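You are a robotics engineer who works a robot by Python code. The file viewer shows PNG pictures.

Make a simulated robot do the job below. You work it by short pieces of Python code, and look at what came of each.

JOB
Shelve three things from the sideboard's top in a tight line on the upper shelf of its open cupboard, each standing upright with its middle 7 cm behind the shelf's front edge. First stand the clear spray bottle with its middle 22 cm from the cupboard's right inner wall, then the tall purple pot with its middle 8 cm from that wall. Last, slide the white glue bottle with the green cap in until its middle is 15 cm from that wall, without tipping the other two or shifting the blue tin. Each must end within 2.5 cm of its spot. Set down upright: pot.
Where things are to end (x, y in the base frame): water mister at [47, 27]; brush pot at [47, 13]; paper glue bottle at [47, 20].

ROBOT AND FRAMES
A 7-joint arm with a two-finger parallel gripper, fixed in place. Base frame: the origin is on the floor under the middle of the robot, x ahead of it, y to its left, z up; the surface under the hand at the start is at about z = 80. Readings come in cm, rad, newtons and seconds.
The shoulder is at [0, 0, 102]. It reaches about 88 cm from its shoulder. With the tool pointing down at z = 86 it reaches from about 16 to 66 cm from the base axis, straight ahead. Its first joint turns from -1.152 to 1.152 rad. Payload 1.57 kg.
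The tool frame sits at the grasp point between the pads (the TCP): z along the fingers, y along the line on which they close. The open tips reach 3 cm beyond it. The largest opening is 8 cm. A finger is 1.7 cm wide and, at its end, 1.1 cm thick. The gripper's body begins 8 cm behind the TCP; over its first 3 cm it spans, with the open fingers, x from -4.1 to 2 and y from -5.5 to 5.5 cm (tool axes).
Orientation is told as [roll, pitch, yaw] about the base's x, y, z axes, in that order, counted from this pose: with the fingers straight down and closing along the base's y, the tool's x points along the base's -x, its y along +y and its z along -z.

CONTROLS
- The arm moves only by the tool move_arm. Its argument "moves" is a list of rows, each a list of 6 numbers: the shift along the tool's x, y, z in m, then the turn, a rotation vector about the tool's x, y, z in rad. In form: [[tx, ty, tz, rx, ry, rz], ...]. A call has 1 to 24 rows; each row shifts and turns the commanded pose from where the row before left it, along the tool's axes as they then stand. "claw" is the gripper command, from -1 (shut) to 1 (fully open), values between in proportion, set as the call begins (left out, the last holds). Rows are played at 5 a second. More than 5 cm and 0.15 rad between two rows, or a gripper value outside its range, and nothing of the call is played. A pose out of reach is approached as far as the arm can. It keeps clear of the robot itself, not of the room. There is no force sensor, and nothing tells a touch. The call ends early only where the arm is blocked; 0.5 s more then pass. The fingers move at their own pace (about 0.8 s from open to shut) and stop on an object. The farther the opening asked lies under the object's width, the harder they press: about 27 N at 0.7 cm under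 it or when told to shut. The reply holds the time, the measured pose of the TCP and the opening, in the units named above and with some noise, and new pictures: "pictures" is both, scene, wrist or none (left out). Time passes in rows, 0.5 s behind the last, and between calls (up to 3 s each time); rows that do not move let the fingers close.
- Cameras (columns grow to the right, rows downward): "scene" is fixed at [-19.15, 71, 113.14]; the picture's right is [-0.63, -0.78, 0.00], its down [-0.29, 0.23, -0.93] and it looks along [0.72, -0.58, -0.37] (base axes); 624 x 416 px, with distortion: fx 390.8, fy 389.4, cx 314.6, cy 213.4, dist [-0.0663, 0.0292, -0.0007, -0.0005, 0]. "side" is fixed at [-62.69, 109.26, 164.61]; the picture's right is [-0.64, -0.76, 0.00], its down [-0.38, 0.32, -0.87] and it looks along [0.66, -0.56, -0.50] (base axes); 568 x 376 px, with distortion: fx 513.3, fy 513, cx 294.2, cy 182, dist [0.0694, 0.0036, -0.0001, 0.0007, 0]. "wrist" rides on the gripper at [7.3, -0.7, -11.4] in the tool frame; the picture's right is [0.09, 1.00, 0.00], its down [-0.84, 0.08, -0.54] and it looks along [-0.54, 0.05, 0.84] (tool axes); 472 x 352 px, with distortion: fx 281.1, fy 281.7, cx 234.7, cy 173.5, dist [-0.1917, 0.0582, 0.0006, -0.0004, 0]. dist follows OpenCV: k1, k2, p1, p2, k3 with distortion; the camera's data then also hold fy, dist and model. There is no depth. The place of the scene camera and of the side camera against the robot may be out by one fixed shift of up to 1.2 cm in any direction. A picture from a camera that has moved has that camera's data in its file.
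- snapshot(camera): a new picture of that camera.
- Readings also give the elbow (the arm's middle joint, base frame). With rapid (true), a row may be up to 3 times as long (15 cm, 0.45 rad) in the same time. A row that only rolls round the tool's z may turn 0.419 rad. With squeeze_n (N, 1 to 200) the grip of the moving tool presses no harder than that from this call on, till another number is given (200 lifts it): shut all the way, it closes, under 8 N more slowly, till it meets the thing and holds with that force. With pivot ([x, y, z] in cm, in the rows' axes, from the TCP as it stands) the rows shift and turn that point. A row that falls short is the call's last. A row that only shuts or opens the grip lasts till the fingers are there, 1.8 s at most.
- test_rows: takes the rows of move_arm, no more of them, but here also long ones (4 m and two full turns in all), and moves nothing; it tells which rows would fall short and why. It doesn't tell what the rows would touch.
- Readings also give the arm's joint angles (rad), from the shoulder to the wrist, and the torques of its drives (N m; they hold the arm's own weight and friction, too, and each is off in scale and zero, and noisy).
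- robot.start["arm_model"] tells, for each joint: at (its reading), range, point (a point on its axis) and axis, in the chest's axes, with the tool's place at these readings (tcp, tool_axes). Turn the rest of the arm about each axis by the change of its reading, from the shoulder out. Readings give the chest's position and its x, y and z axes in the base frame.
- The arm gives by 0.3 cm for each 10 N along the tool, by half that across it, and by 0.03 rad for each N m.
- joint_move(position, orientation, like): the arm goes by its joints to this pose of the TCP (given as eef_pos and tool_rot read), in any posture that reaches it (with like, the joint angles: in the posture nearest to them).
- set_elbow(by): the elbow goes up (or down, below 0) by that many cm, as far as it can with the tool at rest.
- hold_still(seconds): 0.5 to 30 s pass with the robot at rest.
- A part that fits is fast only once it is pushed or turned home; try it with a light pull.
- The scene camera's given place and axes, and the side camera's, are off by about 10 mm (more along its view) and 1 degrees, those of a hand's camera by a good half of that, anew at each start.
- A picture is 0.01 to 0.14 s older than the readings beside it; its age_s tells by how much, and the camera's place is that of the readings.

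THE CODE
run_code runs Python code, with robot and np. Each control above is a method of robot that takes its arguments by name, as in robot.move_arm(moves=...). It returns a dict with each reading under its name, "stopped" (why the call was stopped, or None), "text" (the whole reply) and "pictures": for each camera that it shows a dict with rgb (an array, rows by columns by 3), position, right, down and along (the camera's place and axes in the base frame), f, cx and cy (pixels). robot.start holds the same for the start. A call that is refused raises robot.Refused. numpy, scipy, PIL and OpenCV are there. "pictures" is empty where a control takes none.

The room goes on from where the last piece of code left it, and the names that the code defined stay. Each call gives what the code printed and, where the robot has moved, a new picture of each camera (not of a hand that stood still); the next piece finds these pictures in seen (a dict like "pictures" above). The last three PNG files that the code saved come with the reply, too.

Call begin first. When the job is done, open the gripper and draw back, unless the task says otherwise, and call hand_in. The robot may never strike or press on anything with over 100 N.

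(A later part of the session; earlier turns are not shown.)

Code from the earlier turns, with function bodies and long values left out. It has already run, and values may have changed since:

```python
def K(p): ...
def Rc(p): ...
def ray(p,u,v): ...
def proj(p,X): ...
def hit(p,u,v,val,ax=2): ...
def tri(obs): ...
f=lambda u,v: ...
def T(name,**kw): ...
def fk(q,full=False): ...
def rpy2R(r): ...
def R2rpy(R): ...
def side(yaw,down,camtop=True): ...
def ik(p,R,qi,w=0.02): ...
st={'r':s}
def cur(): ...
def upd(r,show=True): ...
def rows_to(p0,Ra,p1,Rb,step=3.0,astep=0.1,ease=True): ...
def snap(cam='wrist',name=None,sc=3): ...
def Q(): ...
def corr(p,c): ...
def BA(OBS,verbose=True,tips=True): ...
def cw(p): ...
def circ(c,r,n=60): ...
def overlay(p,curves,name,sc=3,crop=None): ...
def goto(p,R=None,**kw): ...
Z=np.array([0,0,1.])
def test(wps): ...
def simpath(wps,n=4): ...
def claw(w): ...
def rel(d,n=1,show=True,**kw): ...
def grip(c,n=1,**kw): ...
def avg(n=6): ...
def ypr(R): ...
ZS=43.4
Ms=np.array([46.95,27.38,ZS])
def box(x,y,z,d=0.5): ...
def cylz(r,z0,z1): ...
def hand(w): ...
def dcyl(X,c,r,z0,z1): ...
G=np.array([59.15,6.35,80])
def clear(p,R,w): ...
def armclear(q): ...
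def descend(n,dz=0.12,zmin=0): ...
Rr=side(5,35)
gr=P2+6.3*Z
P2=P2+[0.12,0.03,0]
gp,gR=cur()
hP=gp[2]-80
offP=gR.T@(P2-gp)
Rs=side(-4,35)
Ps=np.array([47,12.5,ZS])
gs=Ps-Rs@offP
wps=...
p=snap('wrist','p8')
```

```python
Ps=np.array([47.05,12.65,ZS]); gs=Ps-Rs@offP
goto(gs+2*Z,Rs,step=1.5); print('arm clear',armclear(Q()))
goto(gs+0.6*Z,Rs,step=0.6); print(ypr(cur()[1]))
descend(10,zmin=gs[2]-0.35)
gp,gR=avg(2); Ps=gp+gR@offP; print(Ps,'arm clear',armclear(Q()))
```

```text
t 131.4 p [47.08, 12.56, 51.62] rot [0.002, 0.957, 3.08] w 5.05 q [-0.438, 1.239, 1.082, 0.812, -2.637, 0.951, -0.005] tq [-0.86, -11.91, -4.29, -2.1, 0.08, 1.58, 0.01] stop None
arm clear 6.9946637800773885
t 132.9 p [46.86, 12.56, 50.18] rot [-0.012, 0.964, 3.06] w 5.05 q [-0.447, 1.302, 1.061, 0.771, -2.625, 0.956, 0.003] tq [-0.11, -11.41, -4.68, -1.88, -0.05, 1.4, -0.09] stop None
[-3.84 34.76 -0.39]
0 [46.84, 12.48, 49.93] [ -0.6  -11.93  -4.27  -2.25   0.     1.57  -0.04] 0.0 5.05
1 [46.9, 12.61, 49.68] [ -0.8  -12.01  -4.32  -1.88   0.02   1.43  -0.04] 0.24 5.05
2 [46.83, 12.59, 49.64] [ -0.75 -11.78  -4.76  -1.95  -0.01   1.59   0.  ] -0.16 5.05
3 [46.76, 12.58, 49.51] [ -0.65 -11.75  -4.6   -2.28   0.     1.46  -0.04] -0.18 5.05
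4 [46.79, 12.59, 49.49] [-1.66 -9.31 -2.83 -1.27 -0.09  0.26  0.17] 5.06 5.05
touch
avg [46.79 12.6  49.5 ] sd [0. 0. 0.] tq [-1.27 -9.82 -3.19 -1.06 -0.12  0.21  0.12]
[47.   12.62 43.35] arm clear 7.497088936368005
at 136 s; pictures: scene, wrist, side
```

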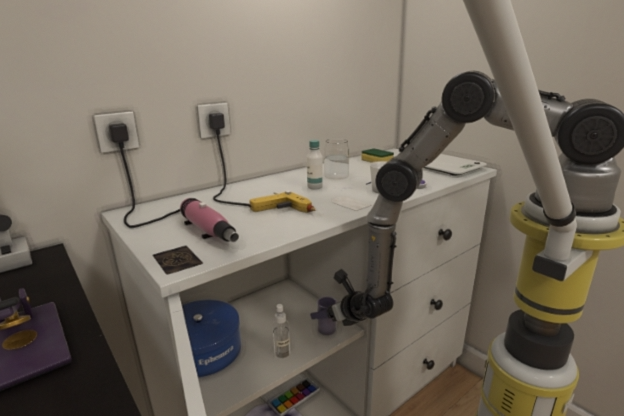

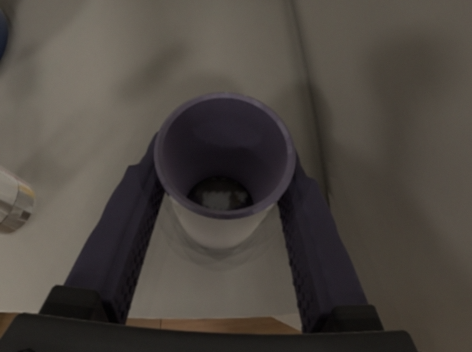

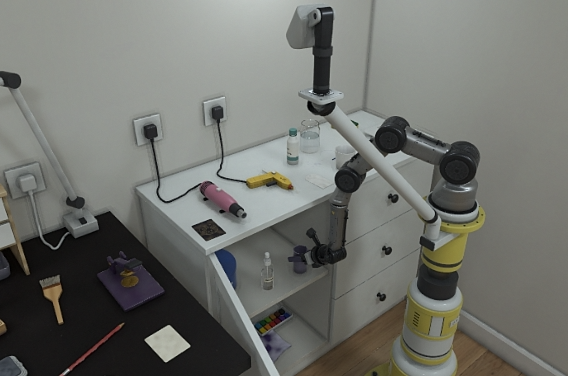

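```python
grip(claw(5.6),3); grip(claw(6.9),3)
p0,_=cur()
goto(p0+np.array([-8.5,0.6,4.5]),Rs,step=1.5); p=snap('wrist','p9')
overlay(cw(p),[circ(Ps,2.55),circ(Ps+8.9*Z,2.57),circ(Ms,2.1)],'p9')
goto([34,20,59],side(8,35)); goto([28,33,62],side(32,35)); goto([28,33,98],side(32,35))
Rg=side(-15,35); gG=G+5.3*Z-1.0*Rg[:,2]
wps=[([42,20,101],side(0,35)),(gG-10*Rg[:,2]+2*Z,Rg)]
simpath(wps+[(gG,Rg)]); test(wps+[(gG,Rg)])
```

```text
t 137.1 p [46.7, 12.67, 49.25] rot [-0.009, 0.966, 3.062] w 5.59 q [-0.45, 1.333, 1.047, 0.75, -2.618, 0.956, 0.0] tq [-0.72, -10.86, -3.78, -1.58, 0.0, 1.06, -0.02] stop None
t 138.1 p [46.7, 12.67, 49.25] rot [-0.009, 0.966, 3.062] w 6.84 q [-0.452, 1.333, 1.047, 0.75, -2.618, 0.956, 0.0] tq [-0.68, -11.14, -3.7, -1.53, 0.04, 1.07, -0.05] stop None
t 140.6 p [38.39, 13.42, 53.86] rot [0.004, 0.961, 3.071] w 6.84 q [-0.623, 1.087, 1.257, 0.983, -2.515, 1.105, 0.131] tq [-0.88, -9.72, -3.17, -0.25, 0.14, 0.94, -0.06] stop None
t 142.5 p [33.96, 19.9, 59.11] rot [0.008, 0.959, -2.99] w 6.84 q [-0.824, 0.866, 1.335, 1.168, -2.536, 1.14, 0.152] tq [-0.39, -9.82, -3.34, -0.16, 0.11, 1.06, 0.02] stop None
t 144.6 p [28.03, 32.95, 62.15] rot [-0.011, 0.956, -2.598] w 6.84 q [-1.07, 0.766, 1.295, 1.22, -2.672, 1.082, 0.086] tq [-0.96, -9.73, -4.28, -0.54, 0.1, 0.89, 0.06] stop None
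t 148.0 p [27.76, 33.1, 97.96] rot [0.001, 0.965, -2.575] w 6.84 q [-1.08, -0.166, 0.742, 2.042, -2.26, 0.553, -0.49] tq [-0.52, -5.74, -5.76, -3.35, -0.2, 1.02, 0.05] stop None
[ 42.  20. 101.] q [-0.7  -0.01  0.52  1.99 -1.86  0.58 -0.78] e 0.0 elb [  8.77   7.35 135.18] wr [ 23.9   20.   113.67]
[50.45  8.68 93.61] q [-0.39  0.17  0.68  1.78 -2.1   0.61 -0.54] e 0.0 elb [ 17.53   7.11 130.25] wr [ 32.96  13.37 106.28]
[58.36  6.56 85.87] q [-0.27  0.46  0.72  1.48 -2.29  0.58 -0.44] e 0.0 elb [ 25.46   7.01 122.97] wr [40.87 11.25 98.55]
every row is in reach
at 148 s; pictures: scene, wrist, side, p9.png
```

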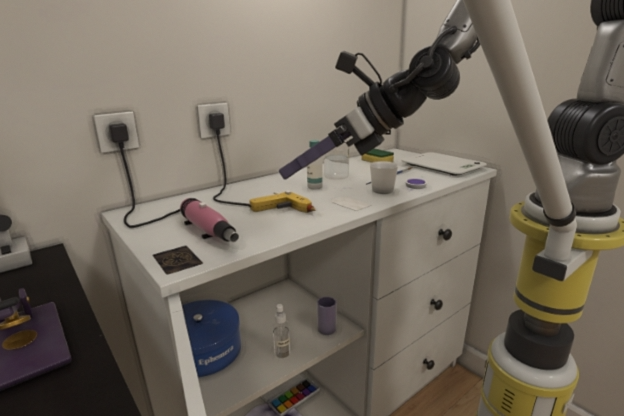

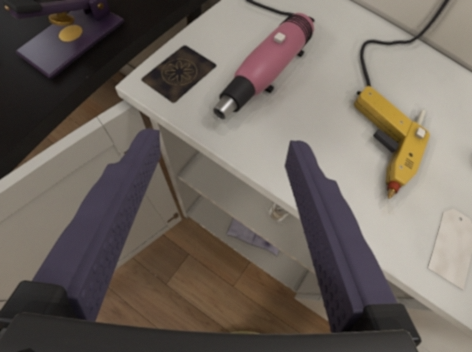

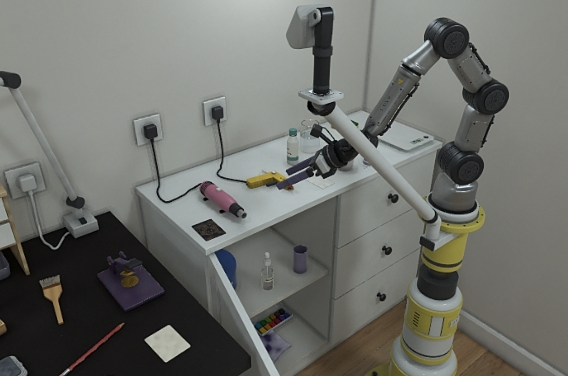

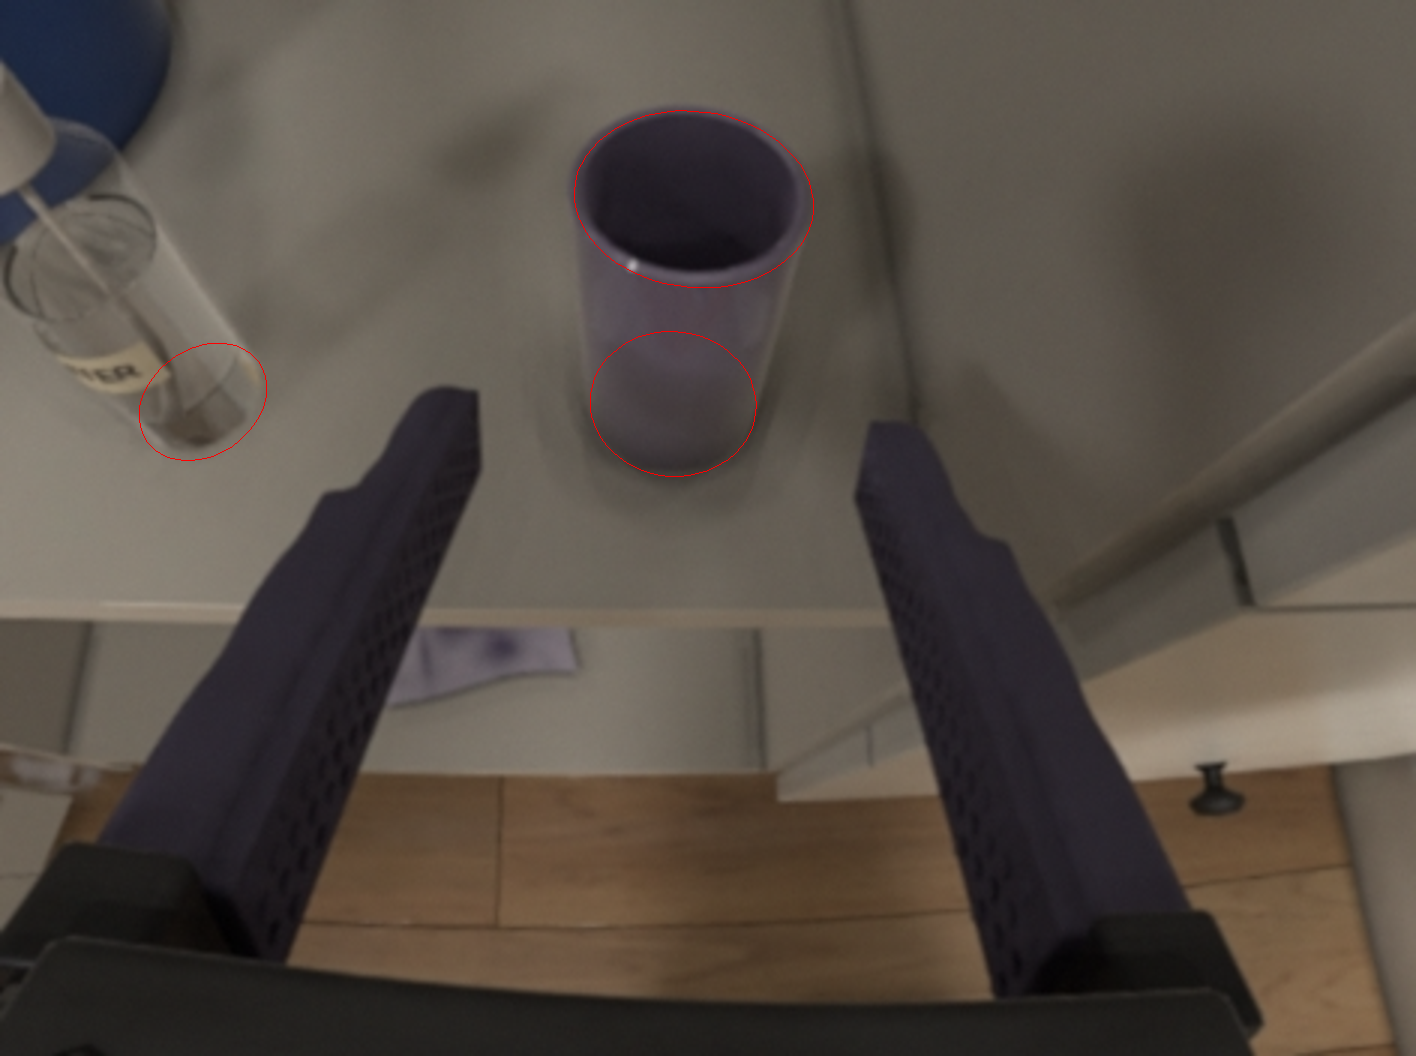

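```python
for p_,R_ in wps: goto(p_,R_,claw=claw(6.6))
p=snap('wrist','g1')
overlay(cw(p),[circ(G,2.15),circ(G+8.5*Z,2.15),circ(G+12.35*Z,1.3)],'g1')
goto(gG-4.5*Rg[:,2],Rg,step=1.5); goto(gG,Rg,step=1.0)
p=snap('wrist','g2')
overlay(cw(p),[circ(G,2.15),circ(G+8.5*Z,2.15),circ(G+12.35*Z,1.3)],'g2')
```

```text
t 150.5 p [41.99, 19.61, 100.99] rot [-0.005, 0.961, 3.135] w 6.61 q [-0.689, -0.019, 0.531, 1.984, -1.871, 0.579, -0.771] tq [-0.61, -6.29, -6.2, -3.92, -0.12, 0.61, -0.1] stop None
t 152.7 p [50.65, 8.72, 93.64] rot [-0.002, 0.963, 2.877] w 6.61 q [-0.384, 0.162, 0.698, 1.766, -2.101, 0.607, -0.541] tq [-0.3, -8.38, -6.77, -3.36, -0.21, 0.8, -0.02] stop None
t 154.5 p [54.74, 7.44, 88.41] rot [0.012, 0.958, 2.888] w 6.61 q [-0.318, 0.323, 0.754, 1.595, -2.227, 0.606, -0.461] tq [-0.71, -10.43, -6.6, -3.23, -0.19, 0.88, 0.04] stop None
t 156.4 p [58.02, 6.72, 85.86] rot [-0.003, 0.959, 2.875] w 6.61 q [-0.274, 0.443, 0.749, 1.466, -2.279, 0.583, -0.443] tq [-0.25, -11.44, -7.08, -3.3, -0.22, 0.99, 0.03] stop None
at 156 s; pictures: scene, wrist, side, g1.png, g2.png
```

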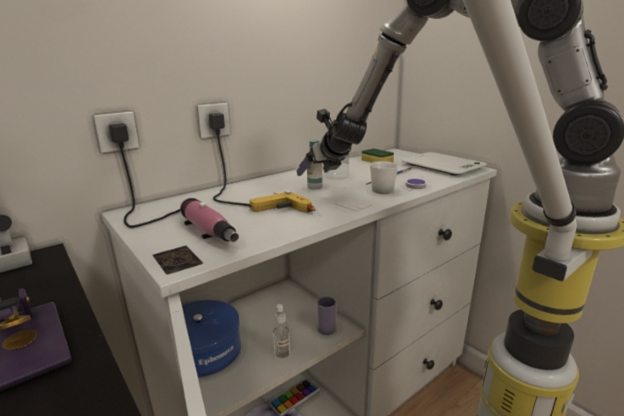

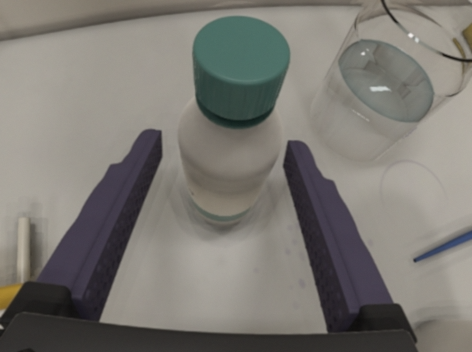

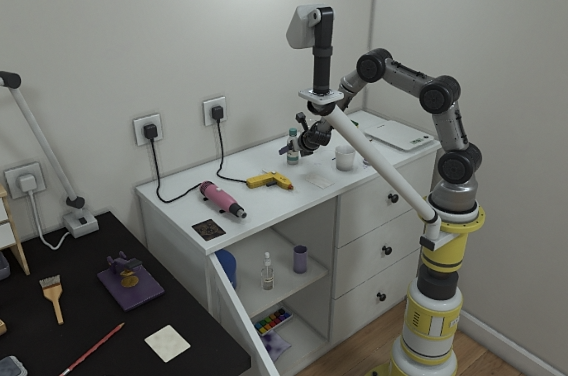

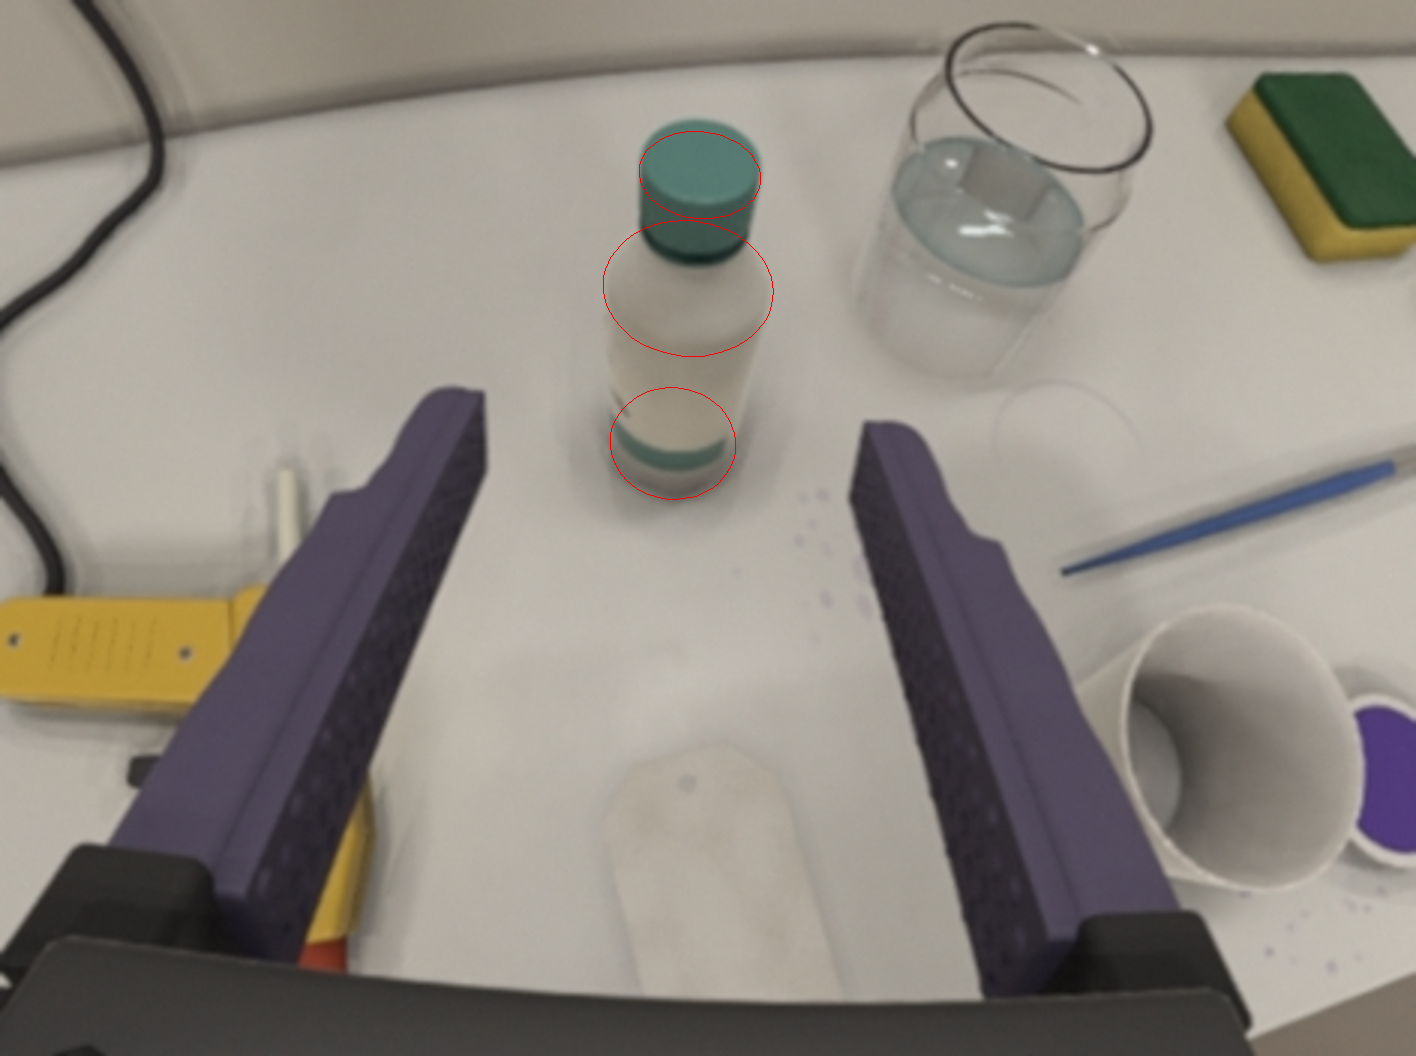

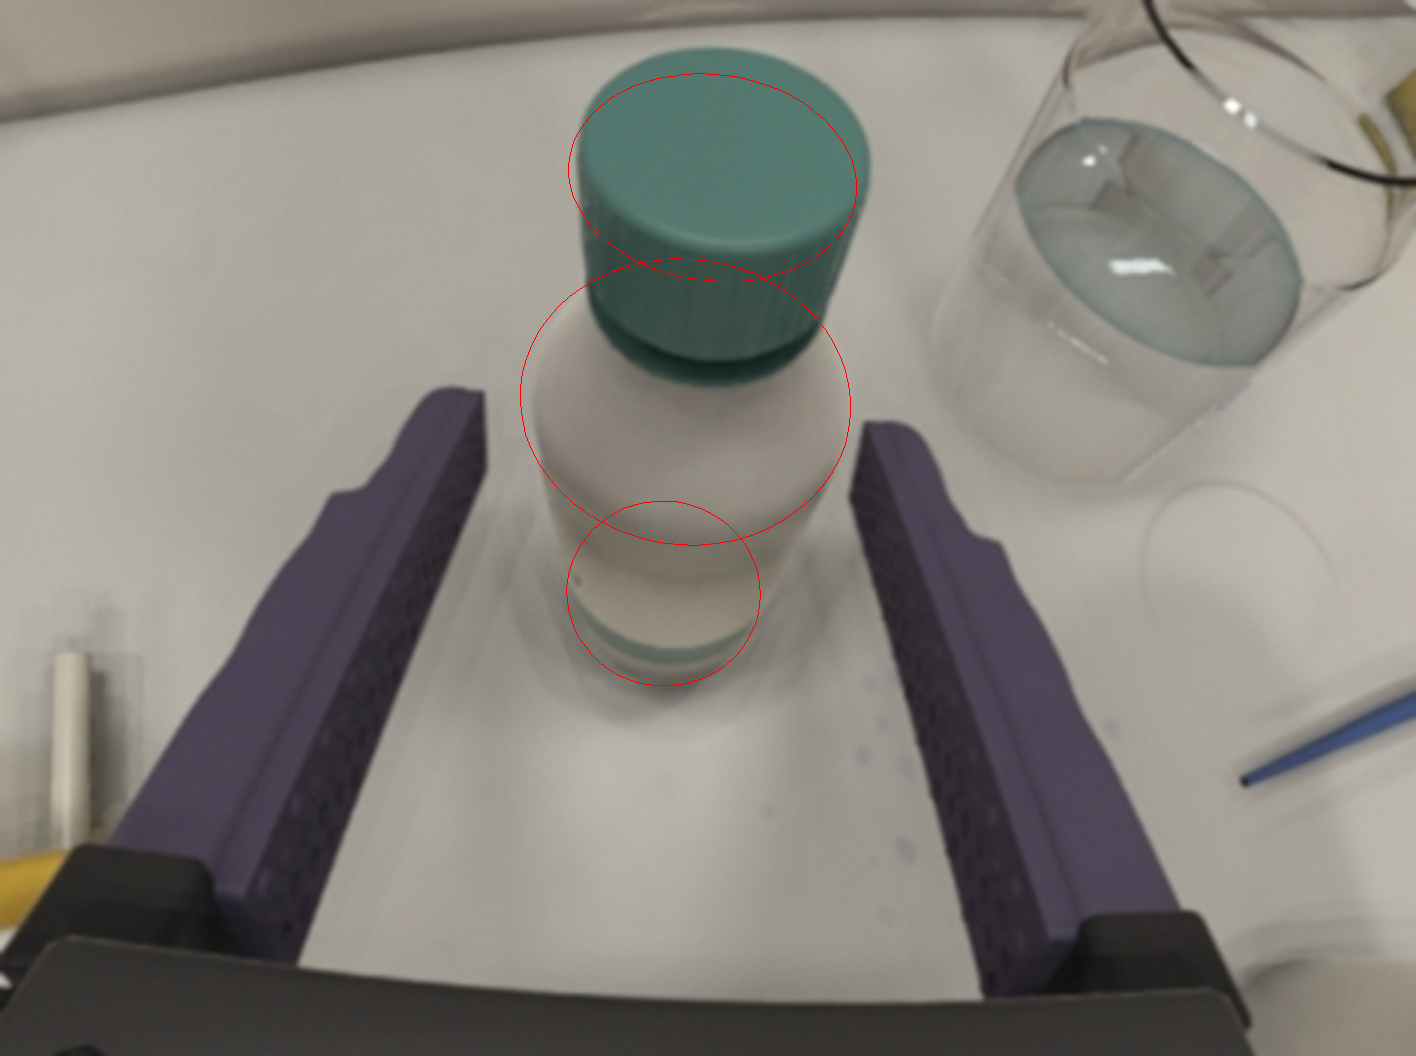

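```python
G=np.array([59.25,6.26,80])
rel([0.35,-0.19,0])
grip(-1,6,squeeze_n=22)
gp,gR=cur(); print(ypr(gR)); hG=gp[2]-80; offG=gR.T@(G-gp); print(hG,offG)
snap('wrist','g3')
goto(gp+3*Z,Rg,step=1.0); snap('wrist','g4')
Rt=side(0,35); YG=20.15
g_front=np.array([42.9,YG,ZS])-Rt@offG
wps=[([55,7.5,98],Rg),([42,20,99],side(0,35)),([27.5,33,98],side(32,35)),([27.5,33,61],side(32,35)),([34,21,56],side(4,35)),(g_front+[-3,0,3],Rt),(g_front+1.2*Z,Rt)]
simpath(wps); test(wps)
```

```text
t 156.9 p [58.43, 6.63, 85.77] rot [-0.004, 0.961, 2.877] w 6.61 q [-0.267, 0.45, 0.744, 1.456, -2.279, 0.576, -0.45] tq [-0.65, -11.14, -7.47, -3.27, -0.19, 0.87, -0.01] stop None
t 159.1 p [58.53, 6.6, 85.77] rot [-0.004, 0.961, 2.877] w 4.05 q [-0.267, 0.452, 0.745, 1.456, -2.283, 0.576, -0.447] tq [-0.65, -11.56, -7.02, -3.12, -0.17, 0.88, -0.04] stop None
[-14.88  34.94  -0.13]
5.769999999999996 [-4.28  0.16  3.95]
t 160.6 p [58.54, 6.63, 88.85] rot [-0.004, 0.961, 2.877] w 4.05 q [-0.267, 0.403, 0.695, 1.497, -2.213, 0.541, -0.529] tq [-0.36, -11.5, -7.61, -3.67, -0.19, 0.97, -0.07] stop None
[55.   7.5 98. ] q [-0.31  0.23  0.53  1.71 -1.94  0.5  -0.8 ] e 0.0 elb [ 18.04   5.86 131.46] wr [ 37.51  12.19 110.67]
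[42. 20. 99.] q [-0.7  -0.01  0.61  1.95 -1.94  0.6  -0.69] e 0.0 elb [  9.63   8.06 134.16] wr [ 23.9   20.   111.67]
[27.5 33.  98. ] q [-1.09 -0.18  0.75  2.04 -2.22  0.55 -0.52] e 0.0 elb [  4.18   8.07 134.19] wr [ 12.15  23.41 110.67]
[27.5 33.  61. ] q [-1.09  0.82  1.28  1.2  -2.65  1.09  0.09] e 0.0 elb [ 12.9   24.85 102.81] wr [12.15 23.41 73.67]
[34. 21. 56.] q [-0.89  1.01  1.25  1.07 -2.4   1.1   0.16] e 0.0 elb [17.63 21.83 97.73] wr [15.94 19.74 68.67]
[39.12 20.31 52.17] q [-0.77  1.2   1.12  0.9  -2.41  1.02  0.07] e 0.0 elb [20.7  20.   94.02] wr [21.02 20.31 64.84]
[42.12 20.31 50.37] q [-0.7   1.29  1.04  0.82 -2.45  0.97  0.01] e 0.0 elb [22.19 18.76 92.13] wr [24.02 20.31 63.04]
every row is in reach
at 161 s; pictures: scene, wrist, side, g3.png, g4.png
```

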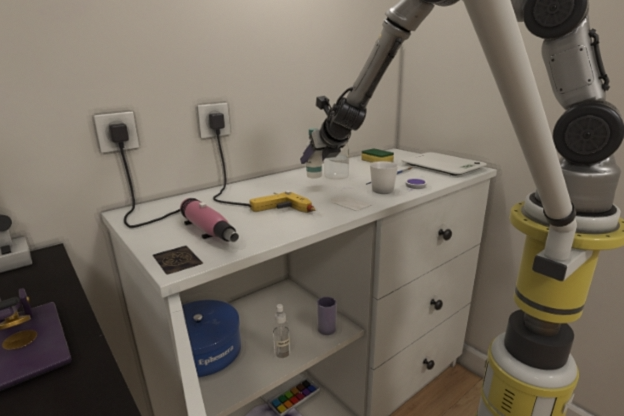

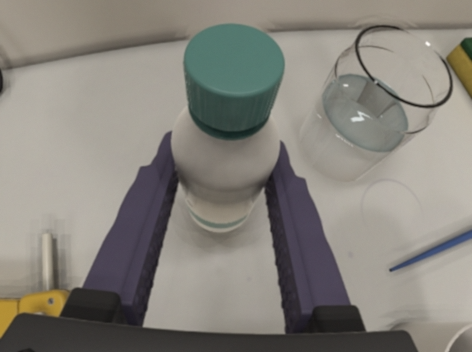

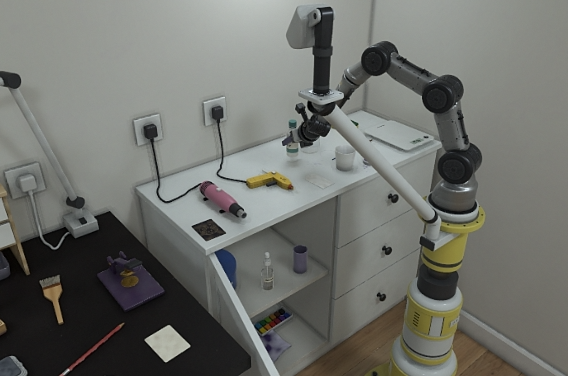

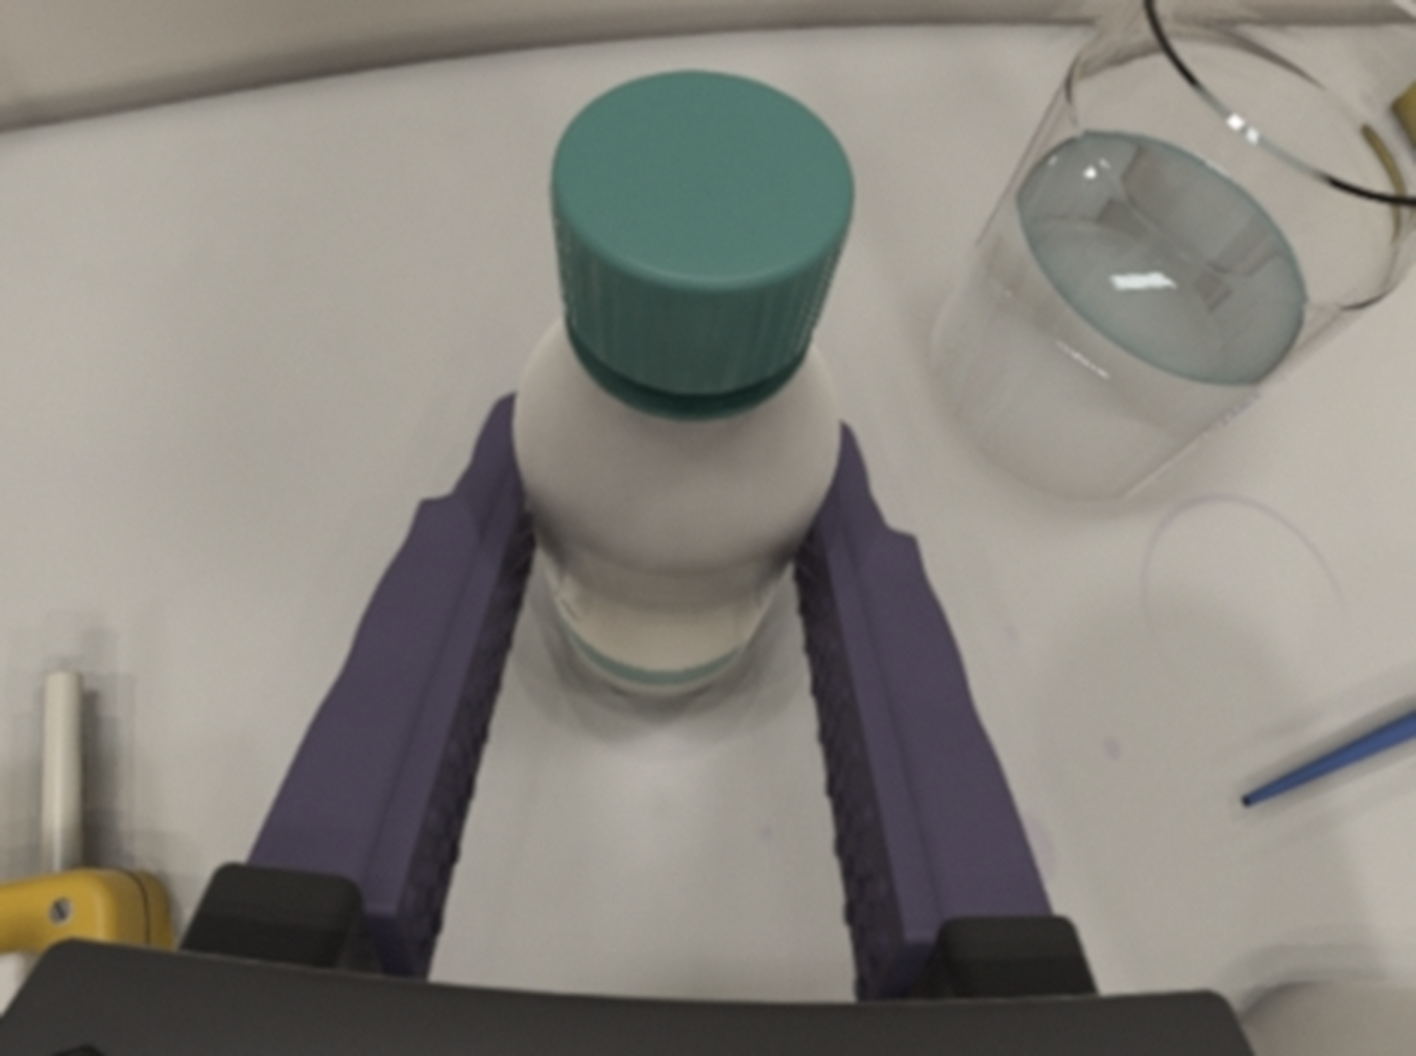

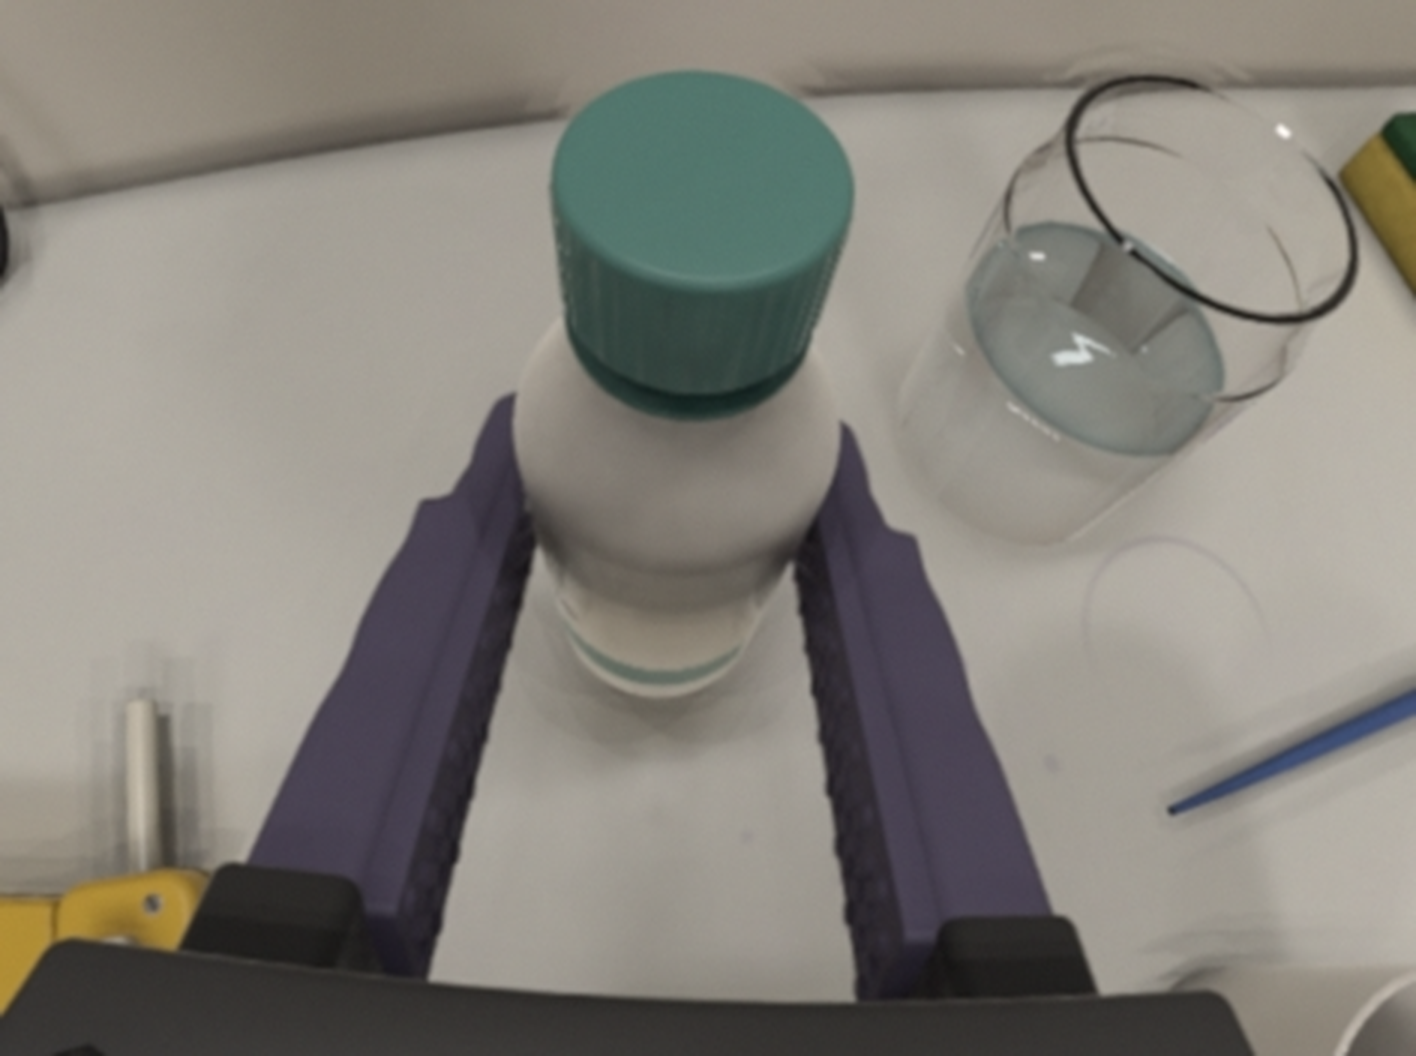

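```python
offG[1]=0; g_front=np.array([42.9,YG,ZS])-Rt@offG
wps=[([55,7.5,98],Rg),([42,20,99],side(0,35)),([28,33,98],side(32,35)),([28,33,61],side(32,35)),([34,21,56],side(4,35)),(g_front+[-3,0,3],Rt),(g_front+1.2*Z,Rt)]
for p_,R_ in wps: goto(p_,R_,step=2.3)
p=snap('wrist','g5')
overlay(cw(p),[circ(Ps,2.55),circ(Ps+8.9*Z,2.57),circ(Ms,2.1),circ(Ms+8.5*Z,2.1),np.array([[40.1,y,ZS] for y in np.linspace(5,40,20)])],'g5')
```

```text
t 162.7 p [55.09, 7.3, 98.22] rot [0.007, 0.957, 2.886] w 4.05 q [-0.311, 0.23, 0.524, 1.7, -1.927, 0.494, -0.819] tq [-0.88, -9.84, -7.4, -4.22, -0.17, 0.98, -0.09] stop None
t 165.3 p [42.02, 20.36, 99.06] rot [0.0, 0.956, -3.141] w 4.05 q [-0.703, -0.014, 0.616, 1.939, -1.915, 0.595, -0.709] tq [-0.48, -7.51, -6.75, -3.81, -0.15, 0.82, -0.1] stop None
t 168.1 p [27.87, 32.84, 97.58] rot [0.003, 0.963, -2.574] w 4.04 q [-1.075, -0.168, 0.749, 2.044, -2.272, 0.555, -0.48] tq [-0.18, -6.68, -6.21, -3.69, -0.21, 1.01, 0.04] stop None
!! off by [-0.13 -0.16 -0.42] 075, -0.168, 0.749, 2.044, -2.272, 0.555, -0.48]
joint torques: [-0.18, -6.68, -6.21, -3.69, -0.21, 1.01, 0.04]
elbow: [4.84, 8.17, 133.97]
joints allow a turn about the tool's z of: [4.363, -2.618]
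chest position: [-0.01, 0.07, 101.98]
chest axes: [[1.0, 0.0, 0.0], [0.0, 1.0, 0.0], [0.0, 0.0, 1.0]]
t 172.1 p [28.08, 32.8, 61.21] rot [0.003, 0.965, -2.584] w 4.04 q [-1.077, 0.799, 1.314, 1.166, -2.66, 1.086, 0.075] tq [-0.68, -9.58, -4.52, -0.96, 0.01, 1.18, 0.04] stop None
t 174.5 p [33.93, 21.19, 55.77] rot [-0.007, 0.954, -3.084] w 4.04 q [-0.895, 1.009, 1.272, 1.033, -2.389, 1.077, 0.148] tq [-1.09, -10.17, -3.42, -0.15, 0.17, 1.14, -0.1] stop None
t 176.1 p [39.23, 20.13, 52.3] rot [0.004, 0.962, -3.132] w 4.04 q [-0.756, 1.18, 1.155, 0.883, -2.426, 1.018, 0.059] tq [-0.5, -10.81, -3.63, -1.06, 0.02, 1.25, 0.03] stop None
t 177.6 p [42.09, 20.25, 50.31] rot [0.0, 0.961, -3.142] w 4.04 q [-0.702, 1.288, 1.07, 0.792, -2.442, 0.969, 0.005] tq [-0.58, -10.65, -3.98, -1.77, 0.0, 1.27, -0.06] stop None
at 178 s; pictures: scene, wrist, side, g5.png
```

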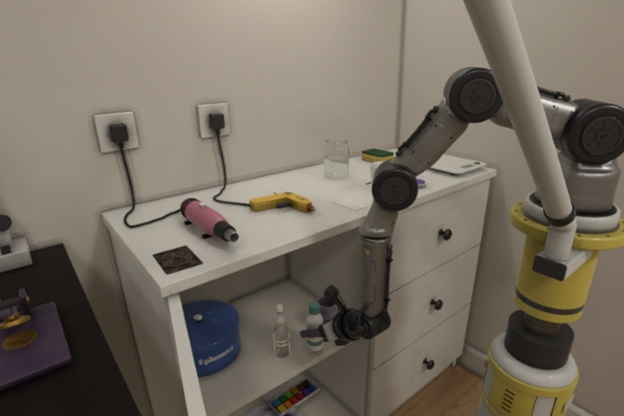

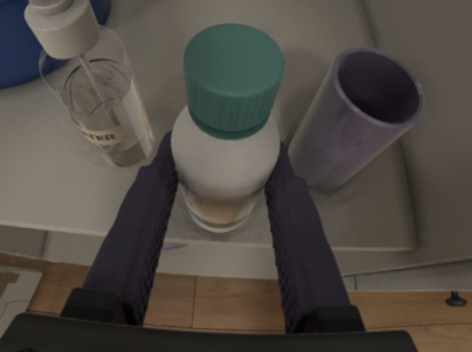

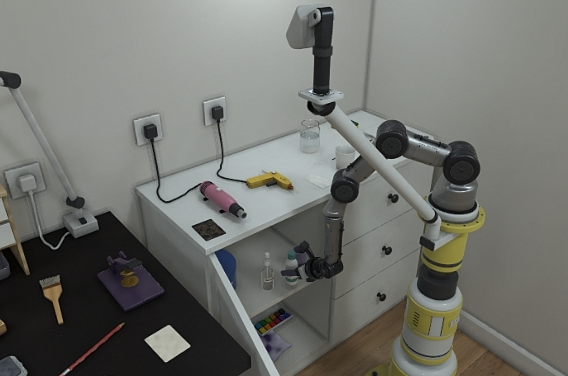

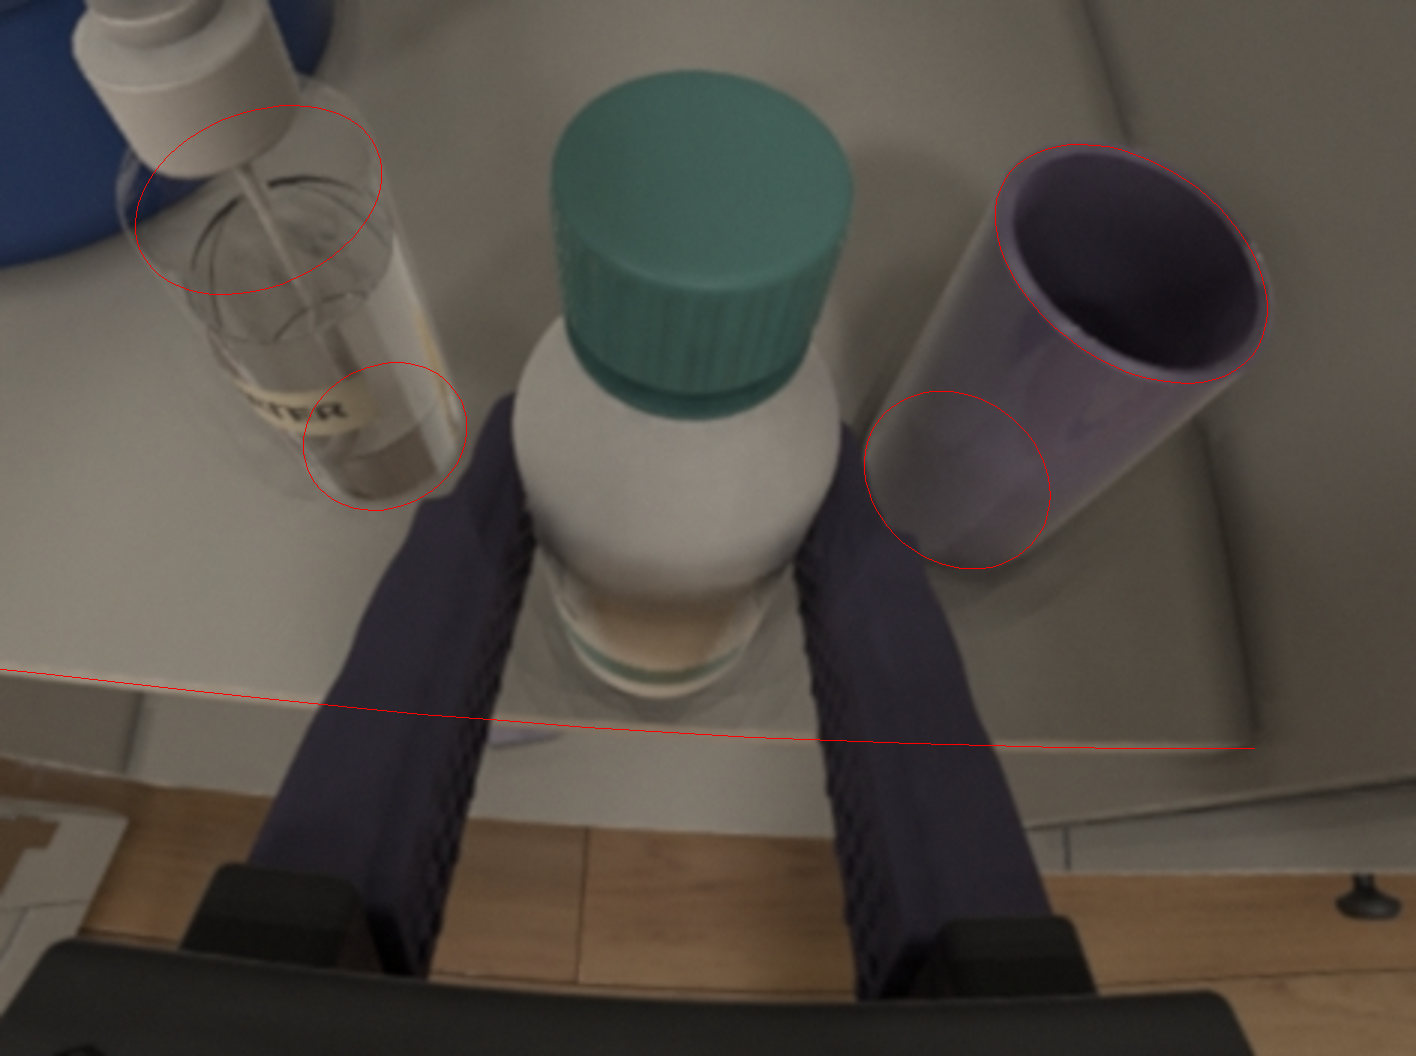

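```python
rel([0,-0.05,-0.7],2)
_,_=avg(3); tq_free=np.array(st['r']['joint torques'])
descend(14,dz=0.07,zmin=48.8)
gp,gR=avg(3); print(gp+gR@offG, np.array(st['r']['joint torques'])-tq_free)
```

```text
t 178.5 p [42.0, 20.3, 49.54] rot [0.0, 0.961, -3.142] w 4.04 q [-0.703, 1.319, 1.056, 0.771, -2.438, 0.965, 0.003] tq [-0.25, -11.66, -3.4, -1.05, -0.07, 1.25, 0.06] stop None
avg [42.   20.28 49.54] sd [0. 0. 0.] tq [ -0.62 -11.37  -3.75  -1.47   0.01   1.27  -0.01]
0 [41.97, 20.04, 49.64] [ -0.4  -11.55  -3.87  -1.33  -0.03   1.42  -0.01] 0.0 4.04
1 [41.97, 20.03, 49.64] [ -0.81 -11.21  -3.72  -1.43   0.07   1.23  -0.04] 0.39 4.04
2 [41.94, 20.16, 49.69] [ -0.73 -10.77  -3.77  -1.24   0.04   1.4   -0.03] 0.78 4.04
3 [41.93, 20.16, 49.68] [ -0.65 -10.91  -4.01  -1.76  -0.01   1.21  -0.05] -0.32 4.04
4 [42.08, 20.1, 49.31] [ -0.57 -11.3   -3.83  -1.71   0.02   1.25  -0.06] -0.32 4.04
5 [42.08, 20.1, 49.3] [ -0.62 -10.93  -3.73  -1.77   0.01   1.14  -0.09] 0.25 4.04
6 [42.07, 20.08, 49.27] [ -0.67 -10.97  -3.84  -1.52   0.02   1.29  -0.01] 0.22 4.04
7 [42.12, 20.11, 49.27] [ -0.91 -10.47  -3.25  -1.05  -0.04   0.35   0.03] 1.66 4.04
8 [42.11, 20.11, 49.27] [-1.02 -9.57 -2.87 -1.03 -0.07  0.45 -0.08] 2.93 4.04
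touch
avg [42.11 20.11 49.27] sd [0. 0. 0.] tq [-0.8  -9.4  -2.82 -0.87 -0.01  0.27 -0.05]
[42.91 20.12 43.5 ] [-0.18  1.97  0.94  0.6  -0.02 -1.   -0.04]
at 184 s; pictures: scene, wrist, side
```

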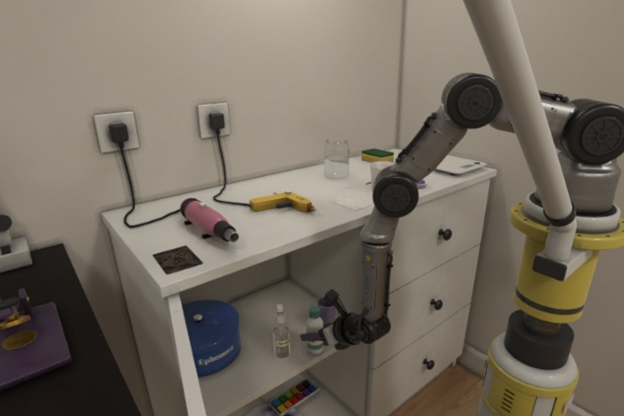

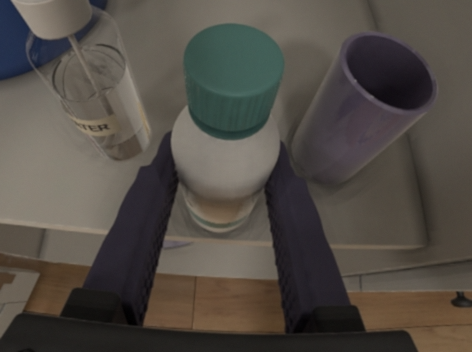

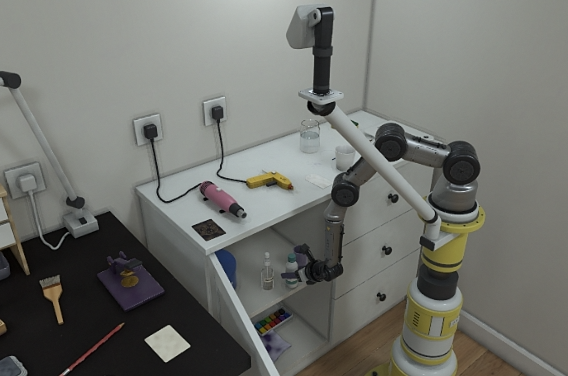

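```python
r=rel([0,0,0.06])
for i in range(8):
    t6=st['r']['joint torques'][5]
    dz=0.04 if t6<0.55 else (-0.03 if t6>1.2 else 0)
    r=rel([0.52,0.01,dz],2,show=False); print(i,dz,r['eef_pos'],r['joint torques'],r['gripper_width'],r['stopped'])
    if i==3: snap('wrist','g6')
gp,gR=avg(2); Gs=gp+gR@offG; print(Gs,ypr(gR))
p=snap('wrist','g7')
overlay(cw(p),[circ(Ps,2.55),circ(Ps+8.9*Z,2.57),circ(Ms,2.1),circ(Ms+8.5*Z,2.1),circ(Gs,2.05),circ(Gs+12.5*Z,1.3)],'g7')
```

```text
t 184.9 p [41.9, 20.12, 49.26] rot [0.0, 0.96, 3.14] w 4.04 q [-0.703, 1.333, 1.054, 0.763, -2.44, 0.969, 0.007] tq [-0.2, -10.65, -3.09, -0.77, -0.04, 0.75, -0.04] stop None
0 0 [42.31, 20.12, 49.31] [-0.3, -9.91, -3.21, -1.25, 0.07, 0.34, -0.08] 4.04 None
1 0.04 [43.04, 20.18, 49.23] [-0.82, -10.27, -3.66, -1.7, 0.02, 0.81, -0.15] 4.04 None
2 0 [43.49, 20.18, 49.2] [-0.36, -10.46, -3.48, -1.55, 0.0, 0.85, -0.04] 4.04 None
3 0 [43.91, 20.27, 49.25] [0.0, -10.38, -3.5, -1.3, -0.07, 0.38, -0.02] 4.04 None
4 0.04 [44.58, 20.19, 49.15] [-0.07, -10.52, -3.1, -1.11, -0.05, 0.32, -0.06] 4.04 None
5 0.04 [45.3, 20.2, 49.21] [-0.45, -11.13, -3.76, -1.64, -0.05, 1.09, 0.06] 4.04 None
6 0 [45.84, 20.18, 49.32] [-0.64, -11.55, -4.48, -1.86, -0.06, 1.16, -0.07] 4.04 None
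7 0 [46.16, 20.24, 49.27] [-0.84, -12.07, -4.3, -1.95, 0.02, 1.15, -0.04] 4.04 None
avg [46.16 20.26 49.28] sd [0.01 0.01 0.01] tq [ -0.73 -12.36  -4.32  -1.85  -0.02   1.25   0.01]
[46.96 20.25 43.51] [-0.04 34.82  0.03]
at 191 s; pictures: scene, wrist, side, g6.png, g7.png
```

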